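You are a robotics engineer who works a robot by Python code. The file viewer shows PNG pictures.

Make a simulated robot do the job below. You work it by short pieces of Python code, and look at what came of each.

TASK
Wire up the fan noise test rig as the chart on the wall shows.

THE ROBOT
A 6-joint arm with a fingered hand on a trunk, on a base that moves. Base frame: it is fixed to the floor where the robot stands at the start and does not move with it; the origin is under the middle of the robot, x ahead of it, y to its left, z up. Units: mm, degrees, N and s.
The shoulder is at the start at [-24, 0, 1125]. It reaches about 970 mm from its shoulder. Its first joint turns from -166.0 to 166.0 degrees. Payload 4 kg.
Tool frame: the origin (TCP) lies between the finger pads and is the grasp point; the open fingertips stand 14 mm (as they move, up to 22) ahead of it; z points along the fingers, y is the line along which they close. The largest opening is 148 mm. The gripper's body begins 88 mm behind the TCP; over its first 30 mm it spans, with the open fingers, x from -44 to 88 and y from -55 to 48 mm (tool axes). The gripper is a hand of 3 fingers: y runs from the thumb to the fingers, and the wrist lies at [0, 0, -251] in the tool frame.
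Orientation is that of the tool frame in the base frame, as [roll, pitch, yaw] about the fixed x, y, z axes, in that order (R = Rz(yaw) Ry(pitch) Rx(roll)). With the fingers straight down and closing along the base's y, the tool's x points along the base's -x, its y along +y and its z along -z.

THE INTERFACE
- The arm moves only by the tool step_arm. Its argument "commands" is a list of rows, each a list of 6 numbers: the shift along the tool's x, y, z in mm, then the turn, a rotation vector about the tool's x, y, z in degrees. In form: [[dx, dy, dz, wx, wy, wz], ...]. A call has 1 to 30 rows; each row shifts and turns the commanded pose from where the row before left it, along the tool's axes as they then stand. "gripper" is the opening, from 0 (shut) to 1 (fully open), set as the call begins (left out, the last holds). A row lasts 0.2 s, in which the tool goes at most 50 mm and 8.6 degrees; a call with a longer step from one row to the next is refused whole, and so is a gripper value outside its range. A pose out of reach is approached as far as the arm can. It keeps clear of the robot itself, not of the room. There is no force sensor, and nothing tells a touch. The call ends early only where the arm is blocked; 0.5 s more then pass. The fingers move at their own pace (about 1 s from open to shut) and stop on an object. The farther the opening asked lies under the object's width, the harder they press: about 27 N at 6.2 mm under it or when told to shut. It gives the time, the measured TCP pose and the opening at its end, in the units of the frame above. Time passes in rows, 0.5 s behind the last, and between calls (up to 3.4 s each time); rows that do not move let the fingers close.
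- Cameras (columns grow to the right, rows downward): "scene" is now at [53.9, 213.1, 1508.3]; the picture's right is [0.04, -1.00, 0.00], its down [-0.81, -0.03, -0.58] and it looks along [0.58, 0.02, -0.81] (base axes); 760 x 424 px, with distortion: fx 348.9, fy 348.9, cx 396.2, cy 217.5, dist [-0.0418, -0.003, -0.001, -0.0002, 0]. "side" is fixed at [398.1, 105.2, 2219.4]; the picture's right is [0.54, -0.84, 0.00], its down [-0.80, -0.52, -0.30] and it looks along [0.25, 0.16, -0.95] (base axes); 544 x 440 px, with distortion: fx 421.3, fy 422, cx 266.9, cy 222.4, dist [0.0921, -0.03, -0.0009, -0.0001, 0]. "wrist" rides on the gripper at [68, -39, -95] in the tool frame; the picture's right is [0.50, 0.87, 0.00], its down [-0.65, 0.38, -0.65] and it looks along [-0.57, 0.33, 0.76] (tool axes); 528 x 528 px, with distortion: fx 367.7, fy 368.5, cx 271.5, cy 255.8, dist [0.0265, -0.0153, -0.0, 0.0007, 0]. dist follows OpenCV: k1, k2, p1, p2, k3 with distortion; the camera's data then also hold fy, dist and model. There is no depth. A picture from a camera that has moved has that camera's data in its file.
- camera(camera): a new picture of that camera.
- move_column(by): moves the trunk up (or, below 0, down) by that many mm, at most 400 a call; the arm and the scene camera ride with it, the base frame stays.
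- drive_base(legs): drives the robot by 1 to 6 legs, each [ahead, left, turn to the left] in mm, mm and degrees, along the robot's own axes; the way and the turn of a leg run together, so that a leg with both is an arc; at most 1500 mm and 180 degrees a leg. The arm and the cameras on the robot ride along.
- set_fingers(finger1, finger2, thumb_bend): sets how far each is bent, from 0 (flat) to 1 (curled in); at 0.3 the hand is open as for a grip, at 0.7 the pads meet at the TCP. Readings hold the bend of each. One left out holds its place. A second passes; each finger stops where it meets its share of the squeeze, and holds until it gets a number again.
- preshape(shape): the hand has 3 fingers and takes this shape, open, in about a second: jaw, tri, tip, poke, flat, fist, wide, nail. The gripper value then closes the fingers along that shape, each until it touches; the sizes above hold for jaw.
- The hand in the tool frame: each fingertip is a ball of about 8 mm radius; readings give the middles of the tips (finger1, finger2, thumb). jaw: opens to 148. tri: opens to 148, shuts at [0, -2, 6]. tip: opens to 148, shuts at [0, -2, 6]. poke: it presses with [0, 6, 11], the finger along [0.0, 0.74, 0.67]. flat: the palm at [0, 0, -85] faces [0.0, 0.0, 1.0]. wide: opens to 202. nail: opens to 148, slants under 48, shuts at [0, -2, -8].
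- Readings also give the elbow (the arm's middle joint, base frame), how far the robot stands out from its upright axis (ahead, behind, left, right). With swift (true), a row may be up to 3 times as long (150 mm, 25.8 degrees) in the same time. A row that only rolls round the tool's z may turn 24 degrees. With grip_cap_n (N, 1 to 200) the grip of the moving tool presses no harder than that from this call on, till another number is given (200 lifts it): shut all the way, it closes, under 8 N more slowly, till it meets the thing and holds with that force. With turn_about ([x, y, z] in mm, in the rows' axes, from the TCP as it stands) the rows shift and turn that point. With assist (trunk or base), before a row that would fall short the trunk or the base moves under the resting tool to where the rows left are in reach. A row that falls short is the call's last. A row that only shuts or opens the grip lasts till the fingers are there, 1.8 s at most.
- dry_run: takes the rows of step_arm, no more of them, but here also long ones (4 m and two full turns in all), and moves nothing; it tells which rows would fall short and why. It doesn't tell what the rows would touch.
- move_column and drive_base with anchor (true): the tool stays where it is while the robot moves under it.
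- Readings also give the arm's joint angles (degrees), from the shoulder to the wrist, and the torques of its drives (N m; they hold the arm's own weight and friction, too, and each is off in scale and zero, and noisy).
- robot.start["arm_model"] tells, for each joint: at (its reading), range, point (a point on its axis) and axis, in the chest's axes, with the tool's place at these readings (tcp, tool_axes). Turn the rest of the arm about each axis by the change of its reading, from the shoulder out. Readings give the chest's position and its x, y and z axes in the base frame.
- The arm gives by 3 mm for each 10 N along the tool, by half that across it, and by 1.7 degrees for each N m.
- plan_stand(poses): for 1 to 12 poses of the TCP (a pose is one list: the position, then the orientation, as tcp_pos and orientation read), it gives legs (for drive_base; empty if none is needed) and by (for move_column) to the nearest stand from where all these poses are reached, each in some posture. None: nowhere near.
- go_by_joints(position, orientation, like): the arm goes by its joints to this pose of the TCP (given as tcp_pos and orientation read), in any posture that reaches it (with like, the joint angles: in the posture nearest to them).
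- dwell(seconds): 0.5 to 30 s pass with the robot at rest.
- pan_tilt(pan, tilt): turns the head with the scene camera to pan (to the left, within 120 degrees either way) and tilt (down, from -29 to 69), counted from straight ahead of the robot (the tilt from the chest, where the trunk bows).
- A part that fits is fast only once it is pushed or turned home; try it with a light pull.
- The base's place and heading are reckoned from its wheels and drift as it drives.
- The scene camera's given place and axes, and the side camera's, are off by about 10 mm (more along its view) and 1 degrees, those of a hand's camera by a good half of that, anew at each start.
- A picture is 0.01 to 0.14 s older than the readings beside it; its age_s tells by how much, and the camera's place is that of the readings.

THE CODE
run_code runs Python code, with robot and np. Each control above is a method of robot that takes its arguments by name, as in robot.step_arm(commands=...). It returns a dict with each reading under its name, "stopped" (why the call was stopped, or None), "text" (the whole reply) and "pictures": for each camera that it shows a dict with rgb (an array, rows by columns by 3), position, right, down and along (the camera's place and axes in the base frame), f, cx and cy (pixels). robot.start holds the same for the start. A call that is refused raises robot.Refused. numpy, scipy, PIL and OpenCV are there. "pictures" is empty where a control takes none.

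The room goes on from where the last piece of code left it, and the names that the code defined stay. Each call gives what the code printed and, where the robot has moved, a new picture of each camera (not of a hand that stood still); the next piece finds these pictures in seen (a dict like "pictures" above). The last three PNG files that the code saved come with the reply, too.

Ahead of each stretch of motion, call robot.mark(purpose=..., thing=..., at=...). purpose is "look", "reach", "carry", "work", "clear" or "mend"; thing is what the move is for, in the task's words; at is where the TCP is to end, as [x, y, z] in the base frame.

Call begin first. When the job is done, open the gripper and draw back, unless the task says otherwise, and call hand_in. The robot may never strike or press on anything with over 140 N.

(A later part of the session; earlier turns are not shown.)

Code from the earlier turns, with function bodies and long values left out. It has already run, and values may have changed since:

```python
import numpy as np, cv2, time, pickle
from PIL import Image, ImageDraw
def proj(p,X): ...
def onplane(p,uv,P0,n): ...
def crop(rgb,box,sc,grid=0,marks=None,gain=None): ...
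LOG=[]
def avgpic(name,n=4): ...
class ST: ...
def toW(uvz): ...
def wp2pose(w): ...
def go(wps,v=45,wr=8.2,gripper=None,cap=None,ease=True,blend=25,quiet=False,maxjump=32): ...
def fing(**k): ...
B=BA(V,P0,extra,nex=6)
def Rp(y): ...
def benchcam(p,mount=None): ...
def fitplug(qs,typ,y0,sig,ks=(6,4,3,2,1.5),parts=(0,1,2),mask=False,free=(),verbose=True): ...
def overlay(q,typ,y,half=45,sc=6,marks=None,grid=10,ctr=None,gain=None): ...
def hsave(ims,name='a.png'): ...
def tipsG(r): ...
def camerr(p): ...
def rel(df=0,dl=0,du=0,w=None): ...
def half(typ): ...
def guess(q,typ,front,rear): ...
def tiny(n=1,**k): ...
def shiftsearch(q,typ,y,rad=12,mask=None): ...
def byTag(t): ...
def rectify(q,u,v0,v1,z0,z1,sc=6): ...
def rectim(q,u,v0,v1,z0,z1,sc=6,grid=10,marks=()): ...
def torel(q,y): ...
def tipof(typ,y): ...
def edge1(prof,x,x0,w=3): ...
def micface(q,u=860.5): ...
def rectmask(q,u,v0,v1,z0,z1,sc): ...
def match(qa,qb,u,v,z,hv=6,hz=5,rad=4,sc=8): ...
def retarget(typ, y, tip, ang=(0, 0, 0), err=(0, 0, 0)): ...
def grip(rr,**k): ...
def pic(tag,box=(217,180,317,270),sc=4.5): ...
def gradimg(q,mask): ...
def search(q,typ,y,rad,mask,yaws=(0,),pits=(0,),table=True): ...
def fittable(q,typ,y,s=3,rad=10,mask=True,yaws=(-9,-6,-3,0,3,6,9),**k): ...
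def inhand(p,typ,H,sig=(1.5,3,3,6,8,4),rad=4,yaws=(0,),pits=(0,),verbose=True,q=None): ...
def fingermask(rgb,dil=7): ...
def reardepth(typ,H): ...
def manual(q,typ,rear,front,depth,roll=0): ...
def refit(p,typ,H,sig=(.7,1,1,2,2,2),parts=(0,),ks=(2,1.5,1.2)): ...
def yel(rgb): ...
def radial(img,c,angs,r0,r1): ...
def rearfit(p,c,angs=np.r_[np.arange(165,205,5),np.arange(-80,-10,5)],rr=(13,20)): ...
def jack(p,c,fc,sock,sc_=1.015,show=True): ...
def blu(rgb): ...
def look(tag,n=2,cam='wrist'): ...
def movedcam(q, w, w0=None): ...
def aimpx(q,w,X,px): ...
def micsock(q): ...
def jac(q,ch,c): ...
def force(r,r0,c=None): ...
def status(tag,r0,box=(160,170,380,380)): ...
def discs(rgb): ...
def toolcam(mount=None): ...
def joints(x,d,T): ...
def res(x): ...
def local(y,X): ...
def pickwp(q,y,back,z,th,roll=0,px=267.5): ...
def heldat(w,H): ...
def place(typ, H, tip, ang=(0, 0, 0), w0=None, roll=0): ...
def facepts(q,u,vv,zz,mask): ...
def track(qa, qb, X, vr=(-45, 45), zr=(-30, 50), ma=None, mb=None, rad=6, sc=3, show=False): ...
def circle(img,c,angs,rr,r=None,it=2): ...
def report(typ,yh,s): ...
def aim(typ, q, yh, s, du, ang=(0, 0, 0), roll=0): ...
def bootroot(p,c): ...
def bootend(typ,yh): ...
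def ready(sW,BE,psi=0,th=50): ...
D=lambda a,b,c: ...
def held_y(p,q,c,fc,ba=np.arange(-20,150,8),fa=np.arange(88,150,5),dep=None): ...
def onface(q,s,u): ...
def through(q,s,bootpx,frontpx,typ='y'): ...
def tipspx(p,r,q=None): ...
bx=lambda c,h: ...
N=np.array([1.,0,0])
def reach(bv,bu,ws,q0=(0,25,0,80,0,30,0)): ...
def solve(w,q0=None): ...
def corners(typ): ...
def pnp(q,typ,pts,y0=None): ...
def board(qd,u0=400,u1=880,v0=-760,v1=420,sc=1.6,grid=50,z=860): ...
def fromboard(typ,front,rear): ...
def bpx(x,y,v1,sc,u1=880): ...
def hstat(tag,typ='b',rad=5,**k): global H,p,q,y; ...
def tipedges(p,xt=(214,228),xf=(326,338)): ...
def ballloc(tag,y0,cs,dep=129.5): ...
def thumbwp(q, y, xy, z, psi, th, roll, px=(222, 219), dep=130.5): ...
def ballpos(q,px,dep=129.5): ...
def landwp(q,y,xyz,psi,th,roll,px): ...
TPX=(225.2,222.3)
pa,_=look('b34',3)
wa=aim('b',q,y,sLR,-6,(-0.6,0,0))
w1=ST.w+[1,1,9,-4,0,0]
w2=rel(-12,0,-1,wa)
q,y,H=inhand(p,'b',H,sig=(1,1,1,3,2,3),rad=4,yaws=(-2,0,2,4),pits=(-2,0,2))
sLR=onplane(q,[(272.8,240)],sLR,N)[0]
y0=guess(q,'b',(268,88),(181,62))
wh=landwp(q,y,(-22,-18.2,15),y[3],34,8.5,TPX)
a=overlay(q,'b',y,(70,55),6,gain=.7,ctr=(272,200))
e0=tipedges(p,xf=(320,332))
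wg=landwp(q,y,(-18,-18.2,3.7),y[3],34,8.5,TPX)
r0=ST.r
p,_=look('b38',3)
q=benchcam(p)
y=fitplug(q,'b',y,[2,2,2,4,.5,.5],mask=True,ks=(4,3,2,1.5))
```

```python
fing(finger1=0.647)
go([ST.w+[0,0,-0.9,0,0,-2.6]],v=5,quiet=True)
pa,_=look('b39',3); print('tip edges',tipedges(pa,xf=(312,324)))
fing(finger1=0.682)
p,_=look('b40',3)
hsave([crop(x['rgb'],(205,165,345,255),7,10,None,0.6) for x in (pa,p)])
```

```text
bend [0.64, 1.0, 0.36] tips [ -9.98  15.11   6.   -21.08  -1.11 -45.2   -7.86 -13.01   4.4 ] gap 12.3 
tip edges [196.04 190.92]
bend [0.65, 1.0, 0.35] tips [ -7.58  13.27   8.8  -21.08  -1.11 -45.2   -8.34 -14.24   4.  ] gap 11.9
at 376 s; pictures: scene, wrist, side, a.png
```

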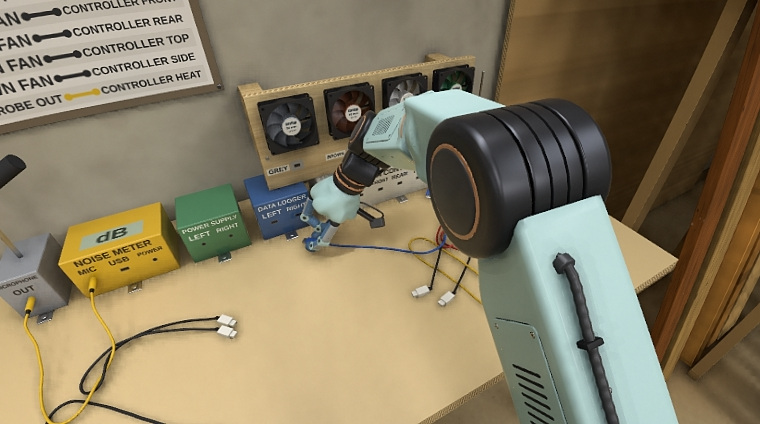

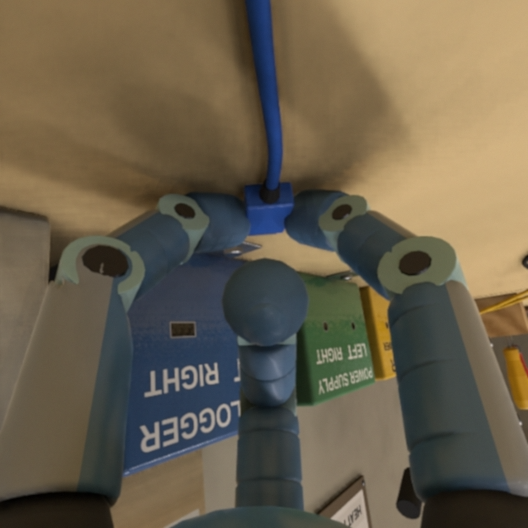

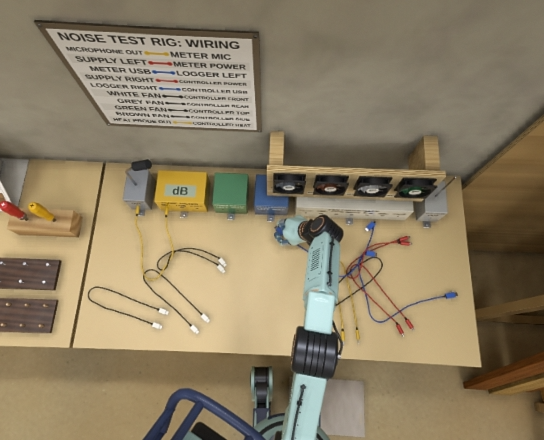

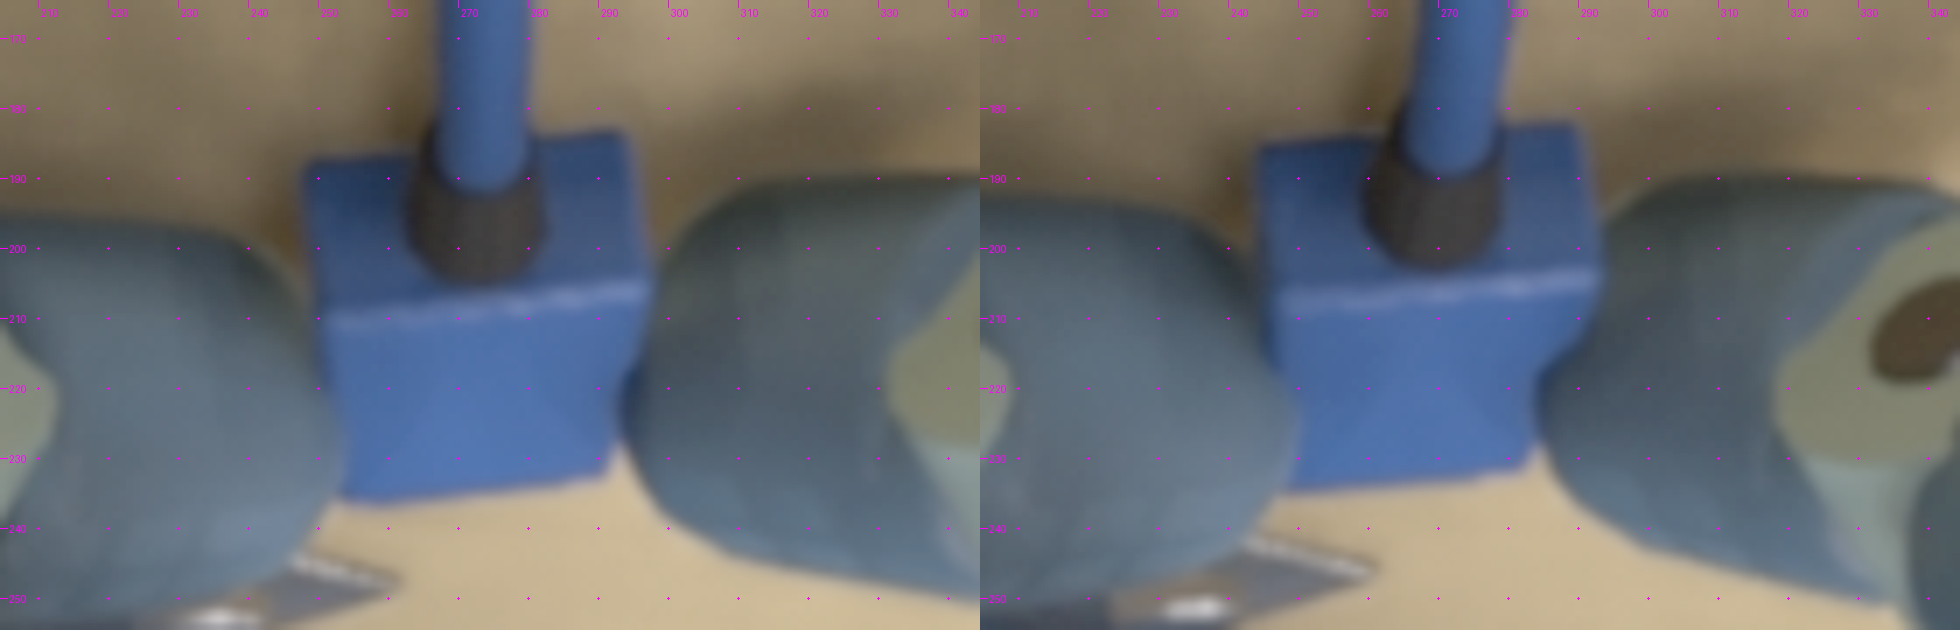

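```python
q=benchcam(p); y=fitplug(q,'b',y,[2,2,2,5,.5,.5],mask=True,ks=(5,4,3,2,1.5)); H=torel(q,y)
for px in ((222.7,222),(311.3,217.5)): print(Rp(y).T@(ballpos(q,px)-y[:3]))
robot.mark(purpose='carry',thing='blue plug to LOGGER RIGHT',at=toW([825,-130,904]).tolist())
pa=p; go([ST.w+[0,0,9,0,0,0]],v=9)
p,_=look('b41',3); print(tipsG(ST.r).ravel())
hsave([crop(x['rgb'],(205,165,345,255),7,10,None,0.6) for x in (pa,p)])
```

```text
fit b [ 803.67 -120.89  860.69   52.46   -0.46    0.55] +- [1.78 1.88 0.8  2.52 0.39 0.55] n [47] med 0.28 
[-17.99 -18.39   4.74]
[-18.91  12.78   6.49]
t 377.1 2 rows; at [ 797.18 -138.8   876.06   53.29   34.      5.9 ] err [-2.12  3.79  1.58  0.23 -0.07  0.05] q [6.5, 26.4, 0.0, 77.3, 40.5, 57.9, -139.6]
[ -9.45  12.04   8.   -21.08  -1.11 -45.2   -8.74 -15.74   5.7 ]
at 377 s; pictures: scene, wrist, side, a.png
```

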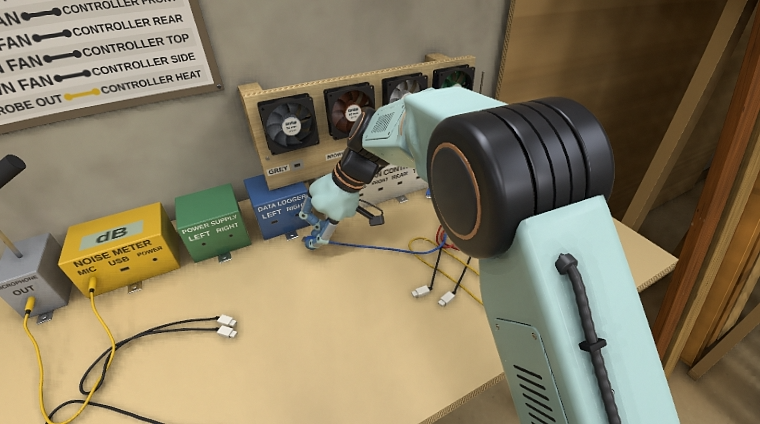

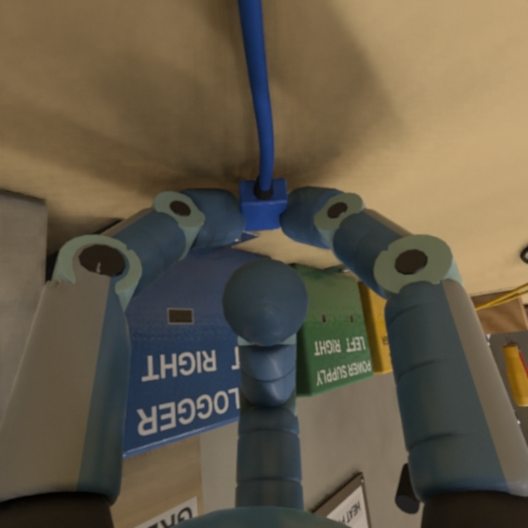

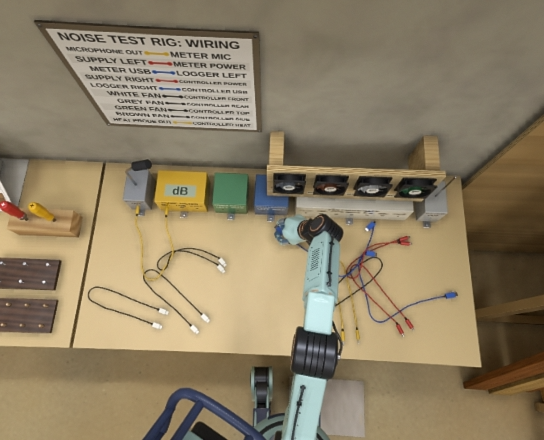

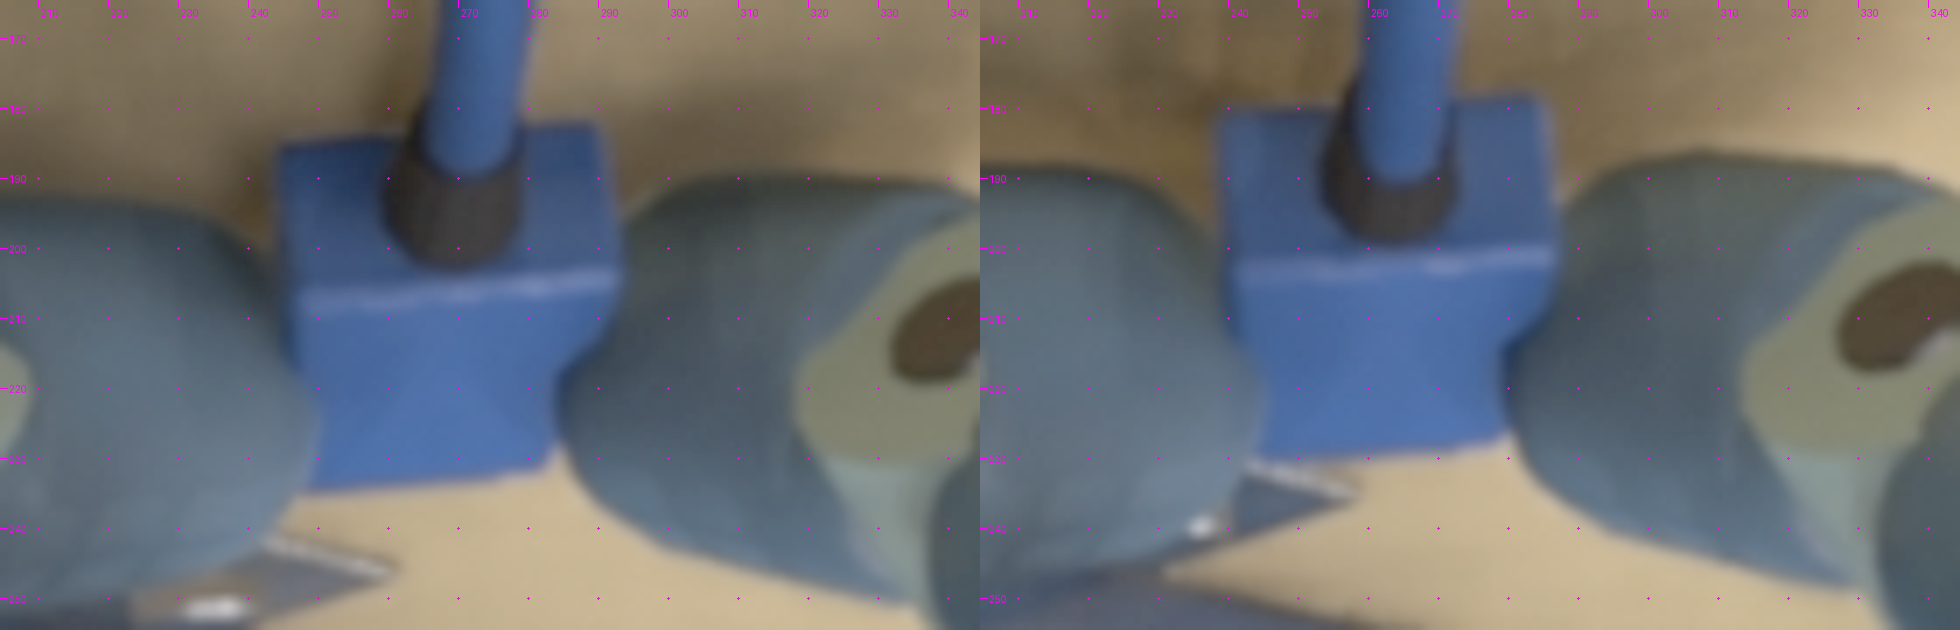

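```python
q=benchcam(p); y=pnp(q,'b',{'Rtl':(239.8,203),'Rtr':(287.3,200),'Rbl':(238,180.8),'Rbr':(284.6,178),'Ftl':(243,230.6),'Ftr':(280.5,227.8)},y+[0,0,8,0,0,0])
y=fitplug(q,'b',y,[1,1,1,1,.5,1],mask=False,ks=(1.2,1.2),parts=(0,)); H=torel(q,y)
wa=aim('b',q,y,sLR,-6,(-0.6,0,0)); print(wa)
go([rel(-12,0,-3,wa),wa],v=[25,10],wr=7,blend=12)
p,_=look('b42',3); q,y,H=inhand(p,'b',H,sig=(1,1,1,3,2,3),rad=4,yaws=(-2,0,2,4),pits=(-2,0,2)); print(proj(q,sLR),camerr(p),tipsG(ST.r).ravel())
hsave([overlay(q,'b',y,(45,45),10,gain=.6,ctr=(262,215)),crop(p['rgb'],(217,170,307,260),10,10,None,0.6)])
```

```text
pnp [ 808.32 -121.76  865.74   50.73    0.21    1.27] rms 0.52
fit b [ 807.57 -122.96  866.34   50.41    0.45    1.39] +- [0.86 1.1  0.51 0.97 0.49 0.8 ] n [70] med 0.25 
[ 826.5  -131.36  906.77    2.36   33.29    4.59]
t 379.6 10 rows; at [ 826.5  -131.36  906.77    2.36   33.29    4.59] err [-2.27  3.26 -0.42  0.47  0.22 -0.02] q [-5.1, 17.6, 0.0, 87.0, 5.0, 29.4, -61.7]
fit b [ 841.46 -126.94  897.5     3.69    2.16   -0.08] +- [0.99 1.   0.93 3.   2.   3.  ] n [3] med 0.01 
[[259.63 233.13]] [-0.32  4.08 -0.28] [ -7.59   5.65   5.7  -21.08  -1.11 -45.2   -7.8  -13.51   4.9 ]
at 380 s; pictures: scene, wrist, side, a.png
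```

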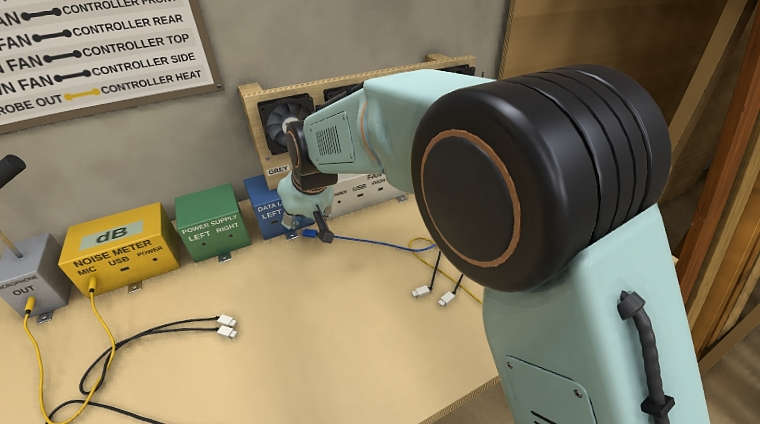

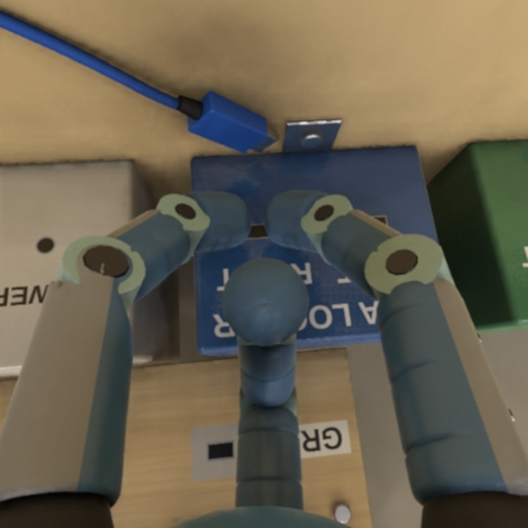

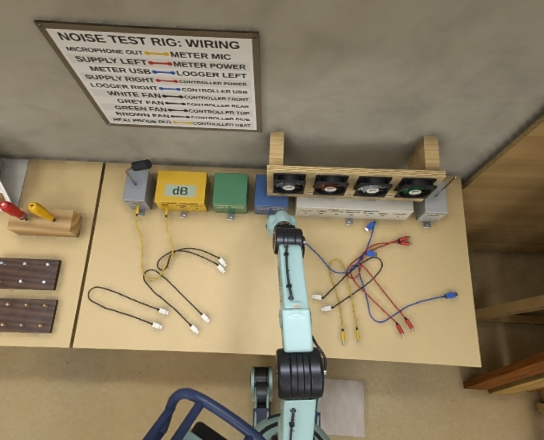

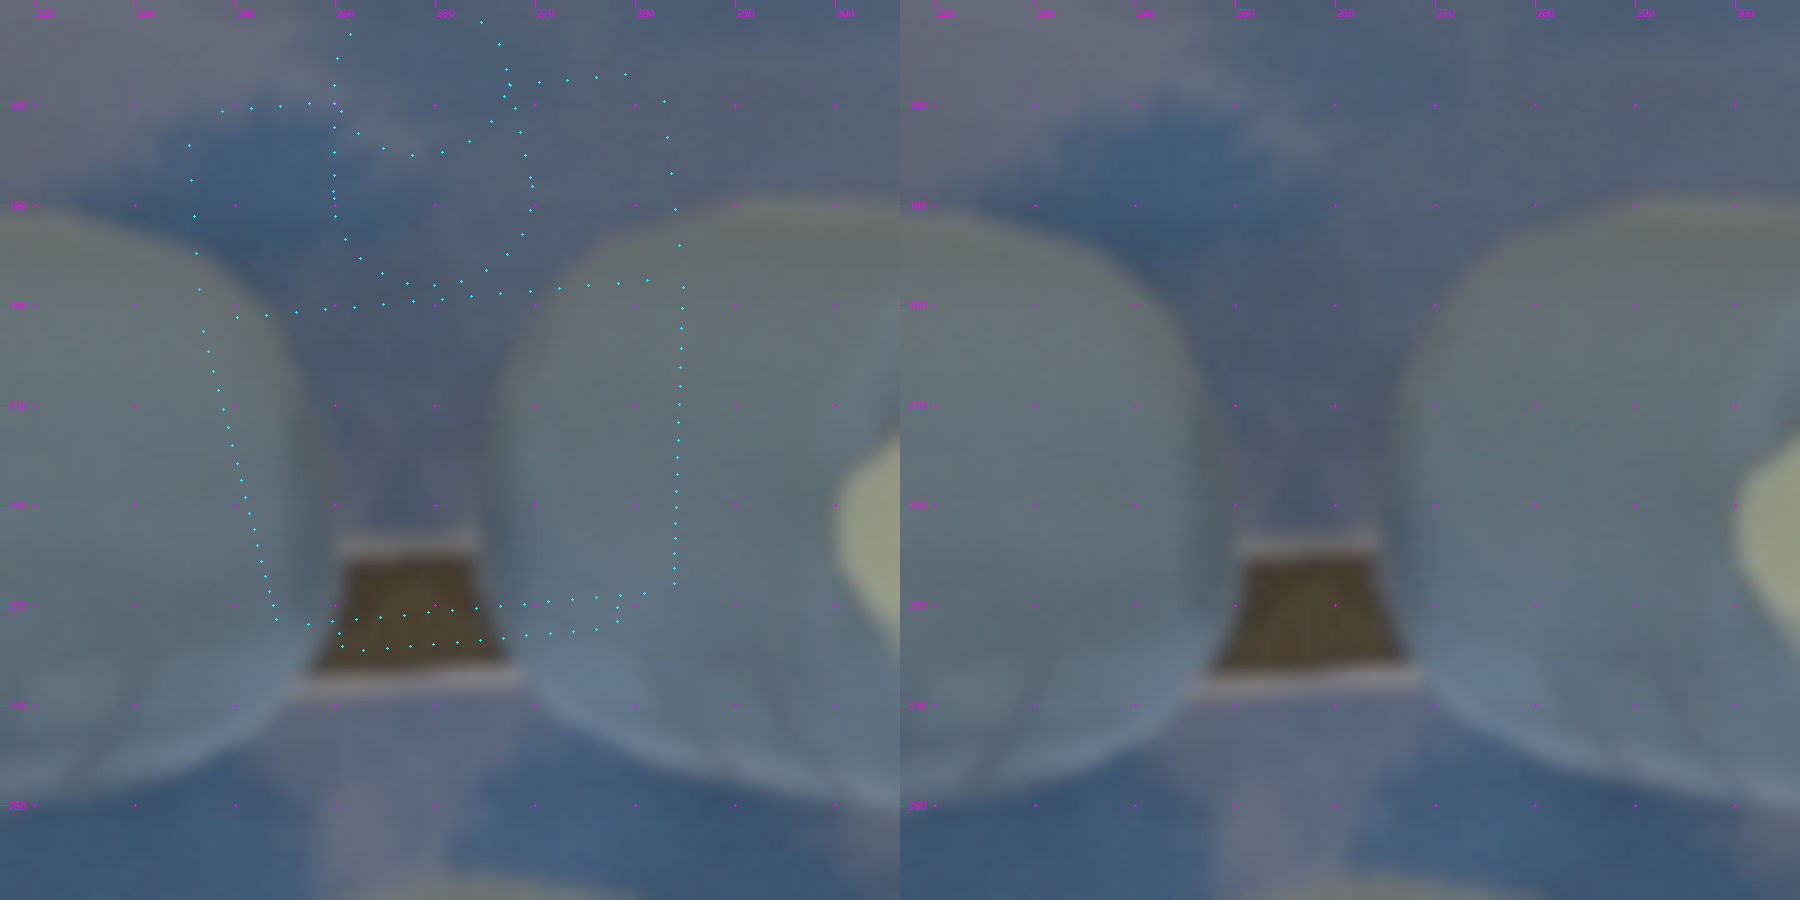

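```python
tags=[l['tag'] for l in LOG]; i=tags.index('a25'); sel=[l for l in LOG[i-14:i] if 'wrist' in l['pics']]
ims=[]
for l in sel:
    im=crop(l['pics']['wrist']['rgb'],(205,175,345,285),3.4,0,None,0.6); ImageDraw.Draw(im).text((3,3),l['tag']+' '+str(np.round(l['w'][[2,4]],1))+' '+str(l['r'].get('bend'))+' t'+str(l['r'].get('time')),fill=(255,0,255)); ims.append(im)
W_,H_=ims[0].size; o=Image.new('RGB',(W_*4,H_*4))
for k,im in enumerate(ims): o.paste(im,((k%4)*W_,(k//4)*H_))
o.save('a.png')
for l in sel: print(l['tag'],l['r'].get('time'),tipsG(l['r'])[[0,2]].ravel())
```

```text
a11 239.5 [-10.01  19.06   4.9  -10.99 -19.64  -4.5 ]
a12 243.4 [-3.73  7.35  1.8  -2.76 -4.99  2.2 ]
a13 246.1 [-3.85  7.53  4.4  -2.64 -5.17  4.6 ]
a14 246.1 [-3.85  7.53  4.4  -2.64 -5.17  4.6 ]
a15 249.1 [ -9.62  15.14  -7.9   -9.66 -16.94  -8.3 ]
a16 250.6 [ -9.62  15.14  -7.9   -9.66 -16.94  -8.3 ]
a17 254.9 [-6.56  7.83 -1.3  -2.28 -2.95 -3.5 ]
a18 260.1 [ -8.26  16.09  -7.5   -8.58 -16.06  -7.5 ]
a19 261.6 [ -8.26  16.09  -7.5   -8.58 -16.06  -7.5 ]
a20 262.9 [-6.21 12.25 -7.6  -5.63 -8.76 -1.6 ]
a21 264.9 [-7.93 14.86 -4.8  -3.09 -5.95 -3.  ]
a22 266.3 [-7.44 14.11 -4.3  -3.09 -5.95 -3.  ]
a23 268.0 [-9.64 13.3  -3.7  -3.09 -5.95 -3.  ]
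a24 269.1 [-9.45 15.04 -4.   -3.09 -5.95 -3.  ]
at 380 s; pictures: a.png
```

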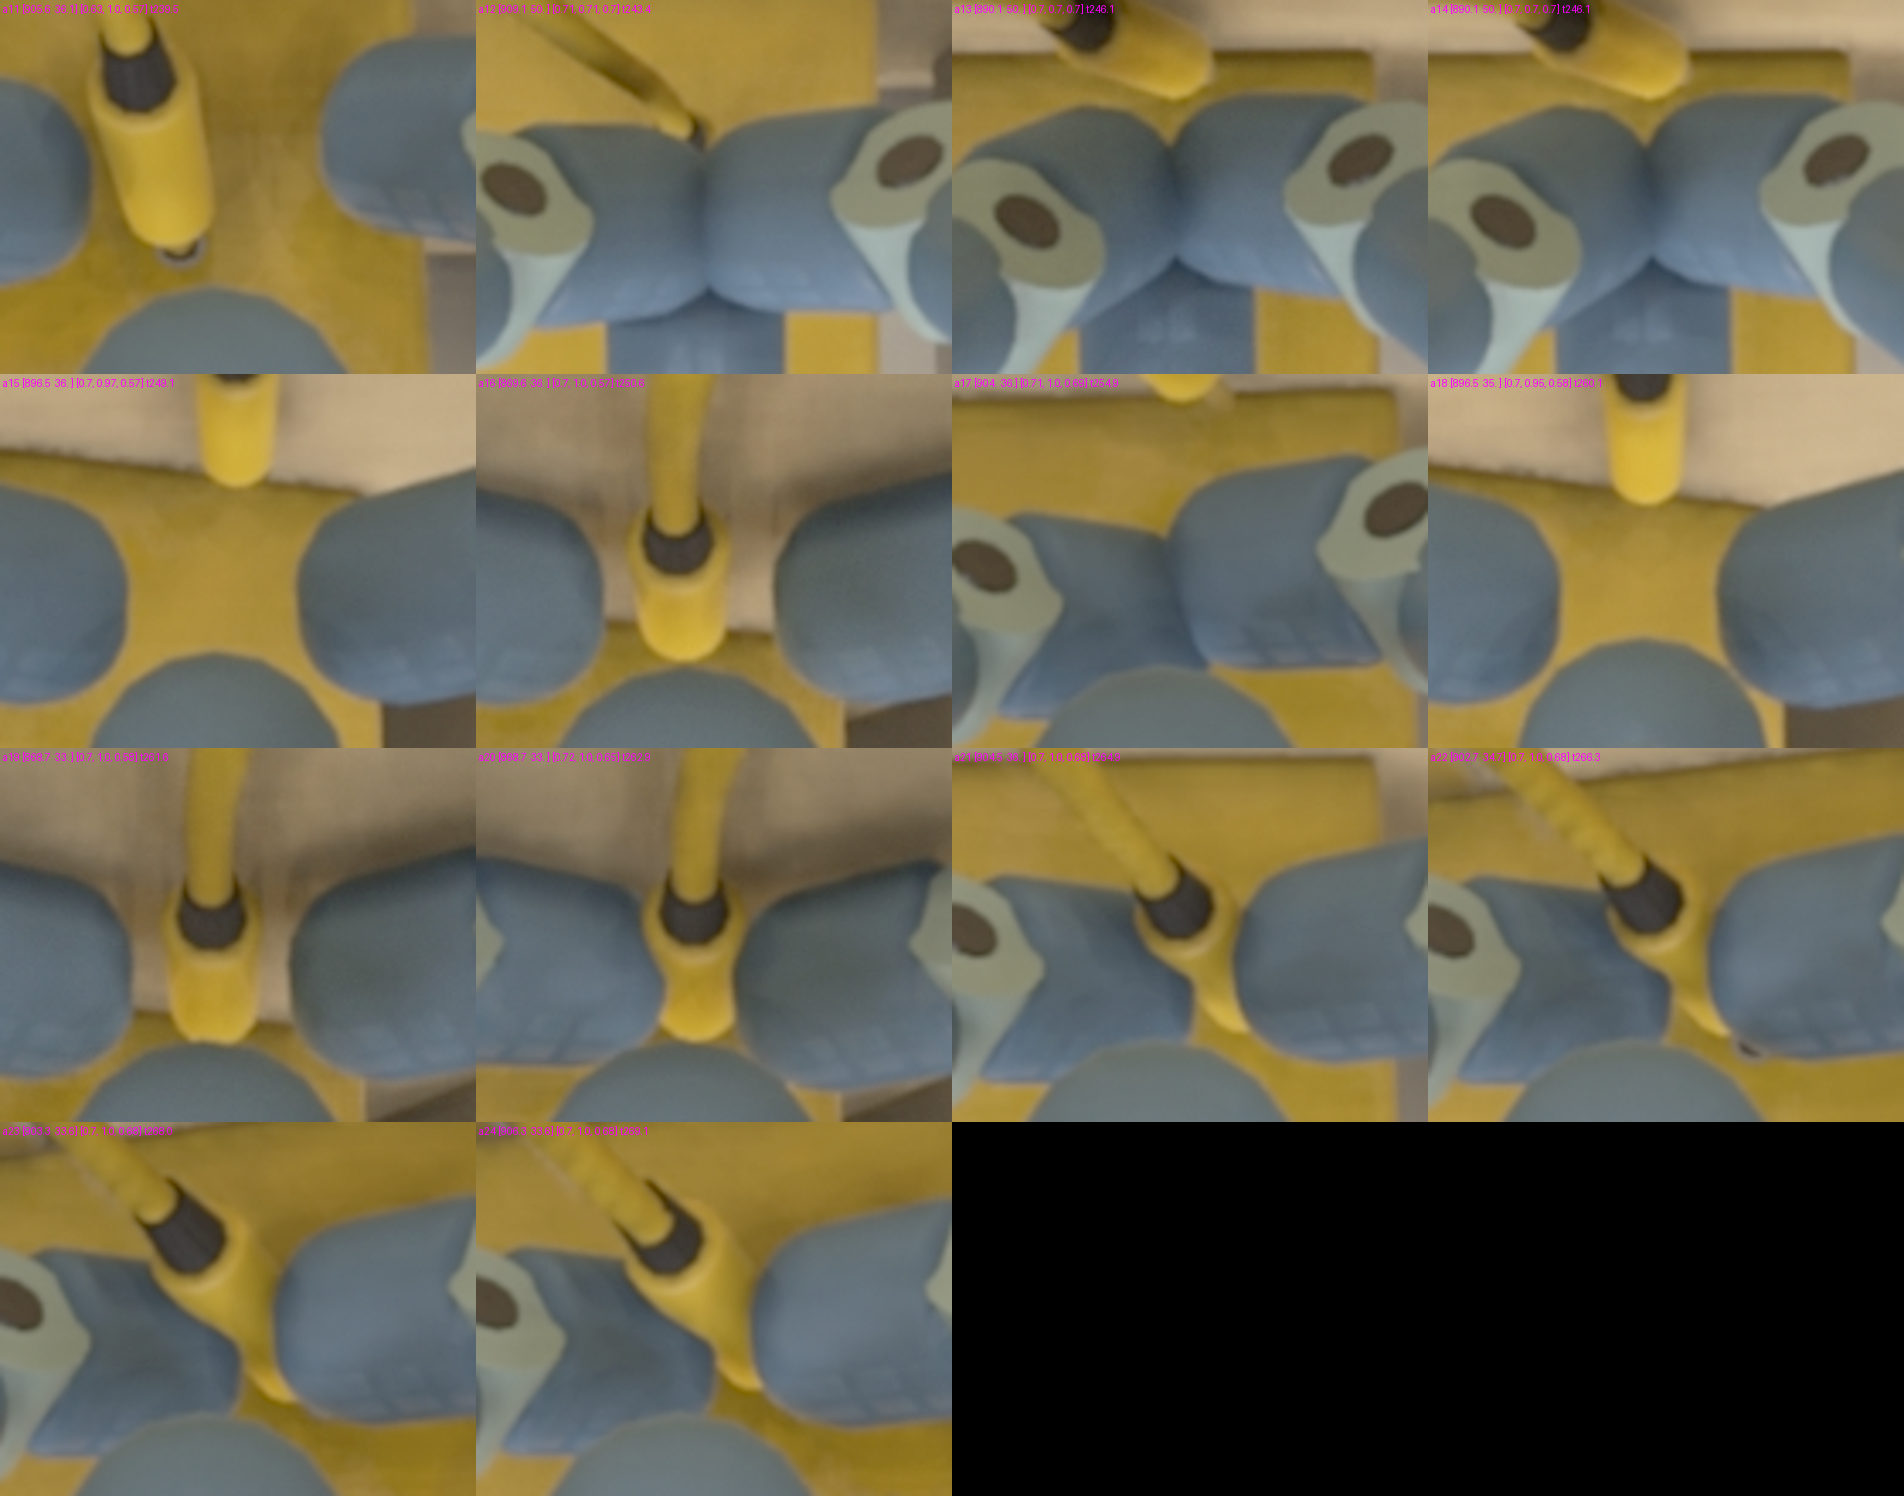

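```python
import inspect
import dis
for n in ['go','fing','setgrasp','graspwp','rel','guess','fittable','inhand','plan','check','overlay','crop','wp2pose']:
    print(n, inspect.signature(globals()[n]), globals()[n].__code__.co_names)
qd=benchcam(avgpic('side'),B['mount']['side'])
board(qd,400,880,-760,420,1.6).save('a.png')
ps=avgpic('scene',2); Image.fromarray(ps['rgb']).resize((1520,848),Image.BICUBIC).save('b.png')
p,_=look('c0',3); q=benchcam(p)
Image.fromarray(p['rgb']).resize((1056,1056),Image.BICUBIC).save('c.png')
```

```text
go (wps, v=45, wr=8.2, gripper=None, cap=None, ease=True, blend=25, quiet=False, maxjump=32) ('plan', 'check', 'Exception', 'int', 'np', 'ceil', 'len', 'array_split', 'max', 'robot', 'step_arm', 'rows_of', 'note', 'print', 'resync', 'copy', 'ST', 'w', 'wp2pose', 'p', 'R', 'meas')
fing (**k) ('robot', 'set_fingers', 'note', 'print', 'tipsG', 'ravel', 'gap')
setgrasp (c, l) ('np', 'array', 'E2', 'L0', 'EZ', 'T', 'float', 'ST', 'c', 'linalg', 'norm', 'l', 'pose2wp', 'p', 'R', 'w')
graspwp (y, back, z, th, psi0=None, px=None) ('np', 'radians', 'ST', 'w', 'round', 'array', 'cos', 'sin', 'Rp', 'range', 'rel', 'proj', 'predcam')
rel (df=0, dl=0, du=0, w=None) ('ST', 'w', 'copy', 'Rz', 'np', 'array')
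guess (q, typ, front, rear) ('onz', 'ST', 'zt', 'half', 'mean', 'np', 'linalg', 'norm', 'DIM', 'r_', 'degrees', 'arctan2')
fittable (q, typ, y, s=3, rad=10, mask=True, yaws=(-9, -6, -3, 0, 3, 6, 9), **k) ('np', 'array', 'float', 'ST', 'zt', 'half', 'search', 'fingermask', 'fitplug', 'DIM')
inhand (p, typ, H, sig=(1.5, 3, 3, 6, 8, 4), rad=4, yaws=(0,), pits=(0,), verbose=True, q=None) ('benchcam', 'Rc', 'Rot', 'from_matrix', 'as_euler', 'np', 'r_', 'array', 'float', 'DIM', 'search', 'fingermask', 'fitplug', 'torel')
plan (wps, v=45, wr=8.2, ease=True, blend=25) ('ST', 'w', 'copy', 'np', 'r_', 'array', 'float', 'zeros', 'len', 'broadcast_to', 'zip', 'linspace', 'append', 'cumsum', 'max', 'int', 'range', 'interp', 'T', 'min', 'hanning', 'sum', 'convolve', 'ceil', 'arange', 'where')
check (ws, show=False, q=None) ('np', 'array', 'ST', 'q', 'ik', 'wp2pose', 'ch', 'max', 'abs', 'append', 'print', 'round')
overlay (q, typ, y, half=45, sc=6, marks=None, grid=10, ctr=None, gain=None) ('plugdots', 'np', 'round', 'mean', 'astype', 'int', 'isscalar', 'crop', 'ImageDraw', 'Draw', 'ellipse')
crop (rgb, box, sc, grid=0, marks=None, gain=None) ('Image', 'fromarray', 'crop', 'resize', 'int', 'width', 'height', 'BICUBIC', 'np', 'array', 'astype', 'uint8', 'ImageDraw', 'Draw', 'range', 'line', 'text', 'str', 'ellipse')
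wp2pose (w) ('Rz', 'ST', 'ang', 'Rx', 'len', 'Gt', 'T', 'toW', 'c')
at 380 s; pictures: a.png, b.png, c.png
```

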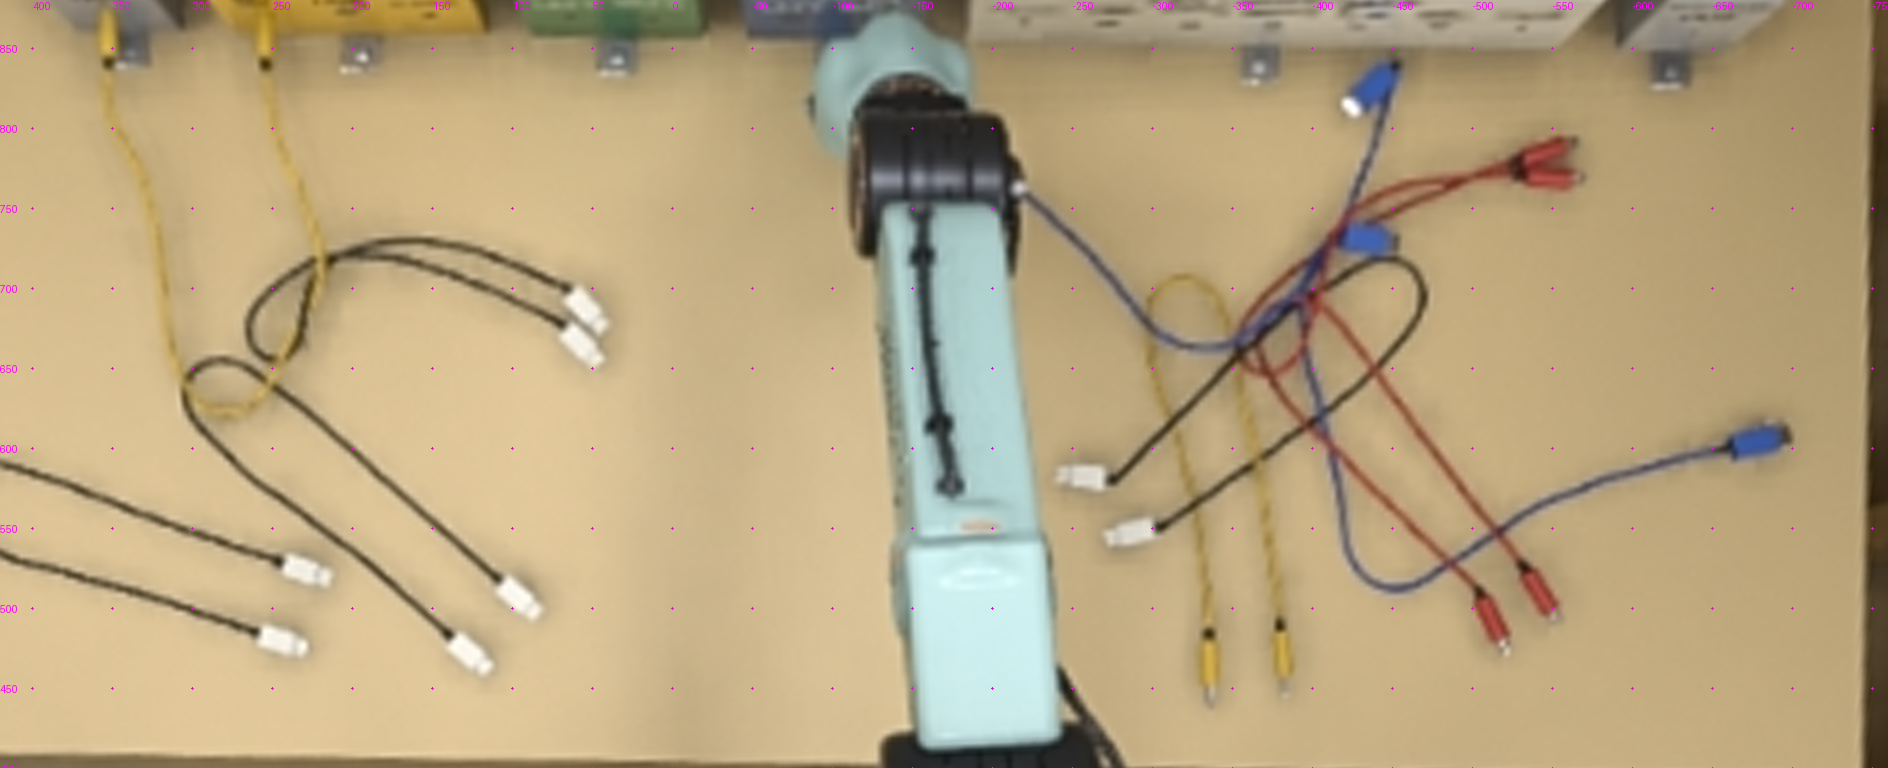

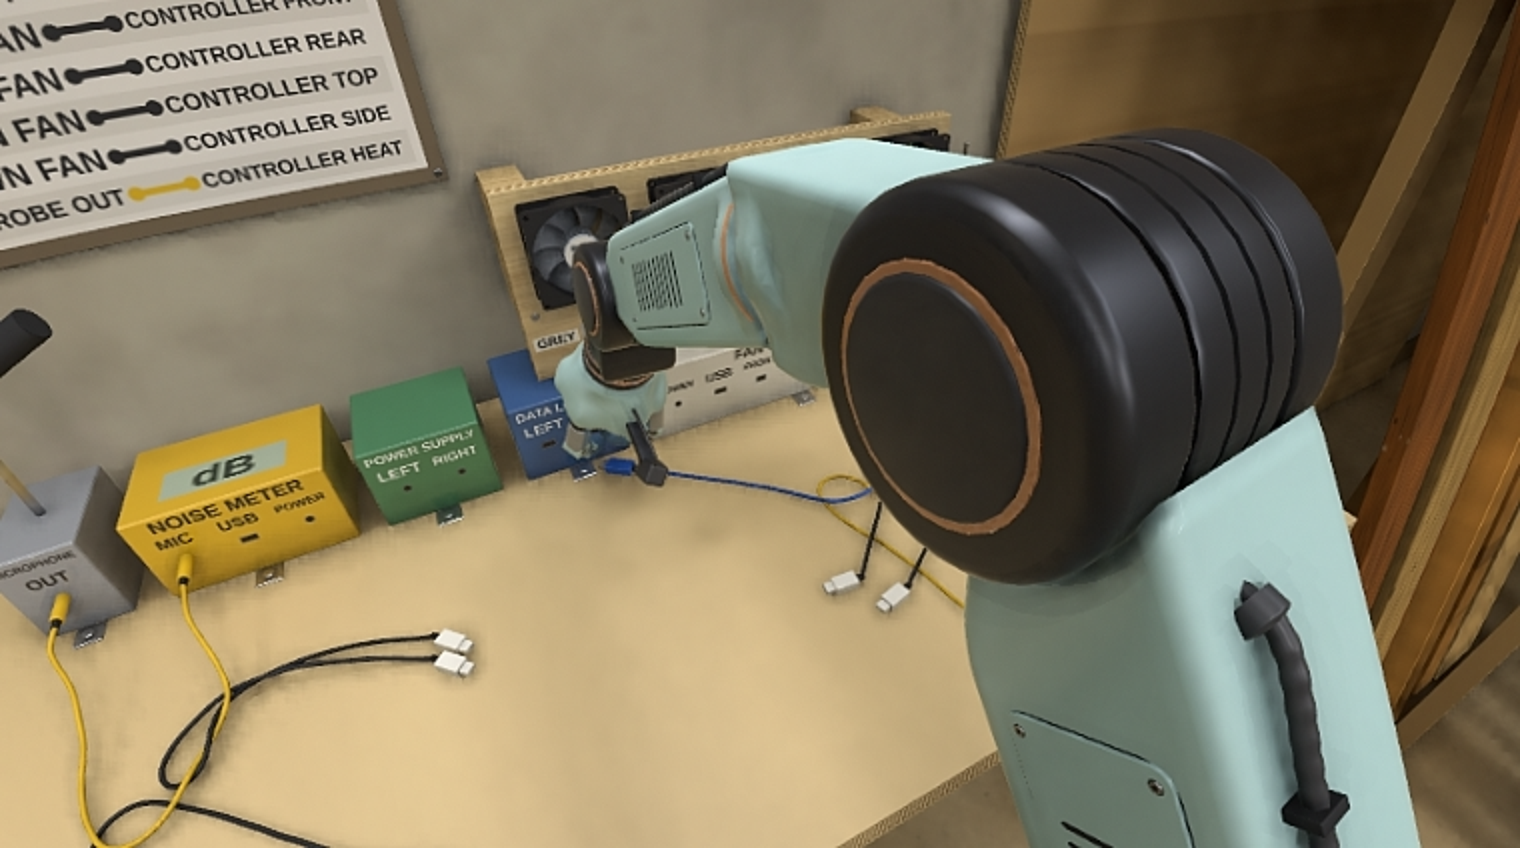

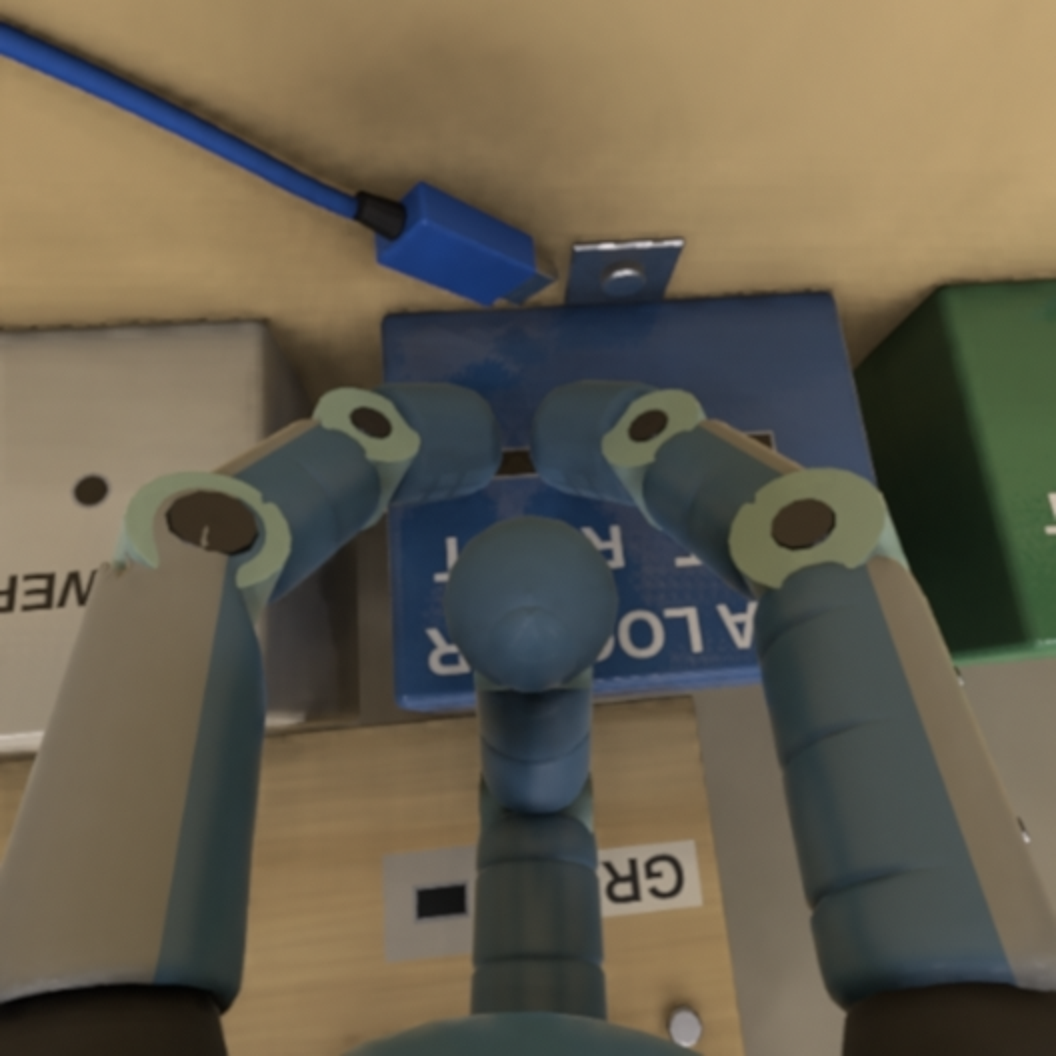

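```python
y=guess(q,'b',(258,138),(198,112)); print(y)
y=fittable(q,'b',y,mask=False); print(y)
overlay(q,'b',y,(70,50),8,gain=.6).save('a.png')
print('camerr',camerr(p),'TPX',TPX)
for xy in [(-19.5,-17.8),(-17,-17.5),(-21,-17.5)]:
    T=y[:3]+Rp(np.r_[0,0,0,y[3],0,0])@np.r_[xy,0]; print(xy,T,np.linalg.norm(T[:2]-[855.2,-158]))
print([ (L['tag']) for L in LOG][:200])
```

```text
[ 837.78 -126.73  861.4    50.48    0.      0.  ]
fit b [ 837.59 -127.52  860.79   49.76   -0.18   -0.42] +- [0.94 0.18 0.65 0.68 0.51 0.88] n [155] med 0.24 
[ 837.59 -127.52  860.79   49.76   -0.18   -0.42]
camerr [-0.32  4.08 -0.28] TPX (225.2, 222.3)
(-19.5, -17.8) [ 838.59 -153.91  860.79] 17.109381993244593
(-17, -17.5) [ 839.97 -151.81  860.79] 16.438689385986432
(-21, -17.5) [ 837.39 -154.86  860.79] 18.08555890268029
['start', 'low', 'drove', 'nail', 'cal1', 'cal2', 'cal3', 'cal4', 'pre1', 'pre2', 'pre3', 'grip1', 're1', 're2', 're3', 're4', 're5', 'grip2', 'grip3', 'lift', 're6', 'grip4', 're7', 're8', 'grip5', 'grip6', 'grip7', 'grip8', 'lift', 're9', 're10', 'grip9', 'grip10', 'lift', 'n1', 'n2', 'n2', 'n2', 'n3', 'n4', 'n5', 'n6', 'n7', 'n7', 'n8', 'n9', 'carry1', 'down', 'regrip', 't1', 't2', 't3', 't4', 't5', 't6', 't7', 't8', 't9', 'i1', 'i2', 'i3', 'dn2', 'rg2', 'u1', 'u2', 'u3', 'v1', 'v2', 'w1', 'w2', 'x0', 'x1', 'x2', 'y1', 'y2', 'y3', 'y5', 'y6', 'y7', 'z1', 'z2', 'z3', 'z4', 'z5', 'z6', 'z7', 'z8', 'z9', 'z10', 'z11', 'z12', 'z13', 'z14', 'z15', 'z16', 'z17', 'z18', 'z19', 'z20', 'z21', 'z22', 'z23', 'z24', 'z25', 'z26', 'z27', 'z28', 'z29', 'z30', 'z31', 'z32', 'z33', 'a1', 'a2', 'a3', 'a4', 'a5', 'a6', 'a7', 'a8', 'a9', 'a10', 'a11', 'a12', 'a13', 'a14', 'a15', 'a16', 'a17', 'a18', 'a19', 'a20', 'a21', 'a22', 'a23', 'a24', 'a25', 'a26', 'a27', 'a28', 'a29', 'a29b', 'a30',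 'a30b', 'a31', 'a31b', 'a32', 'a33', 'b0', 'b1', 'b2', 'b3', 'b4', 'b5', 'b6', 'b6b', 'b7', 'b7b', 'b8', 'b9', 'b10', 'b10b', 'b11', 'b12', 'b13', 'b14', 'b15', 'b16', 'b17', 'b18', 'b19', 'b20', 'b21', 'b22', 'b23', 'b24', 'b25', 'b26', 'b27', 'b28', 'b29', 'b30', 'b31', 'b32', 'b33', 'b34', 'b35', 'b36', 'b37', 'b38', 'b39', 'b40', 'b41', 'b42', 'c0']
at 380 s; pictures: a.png
```

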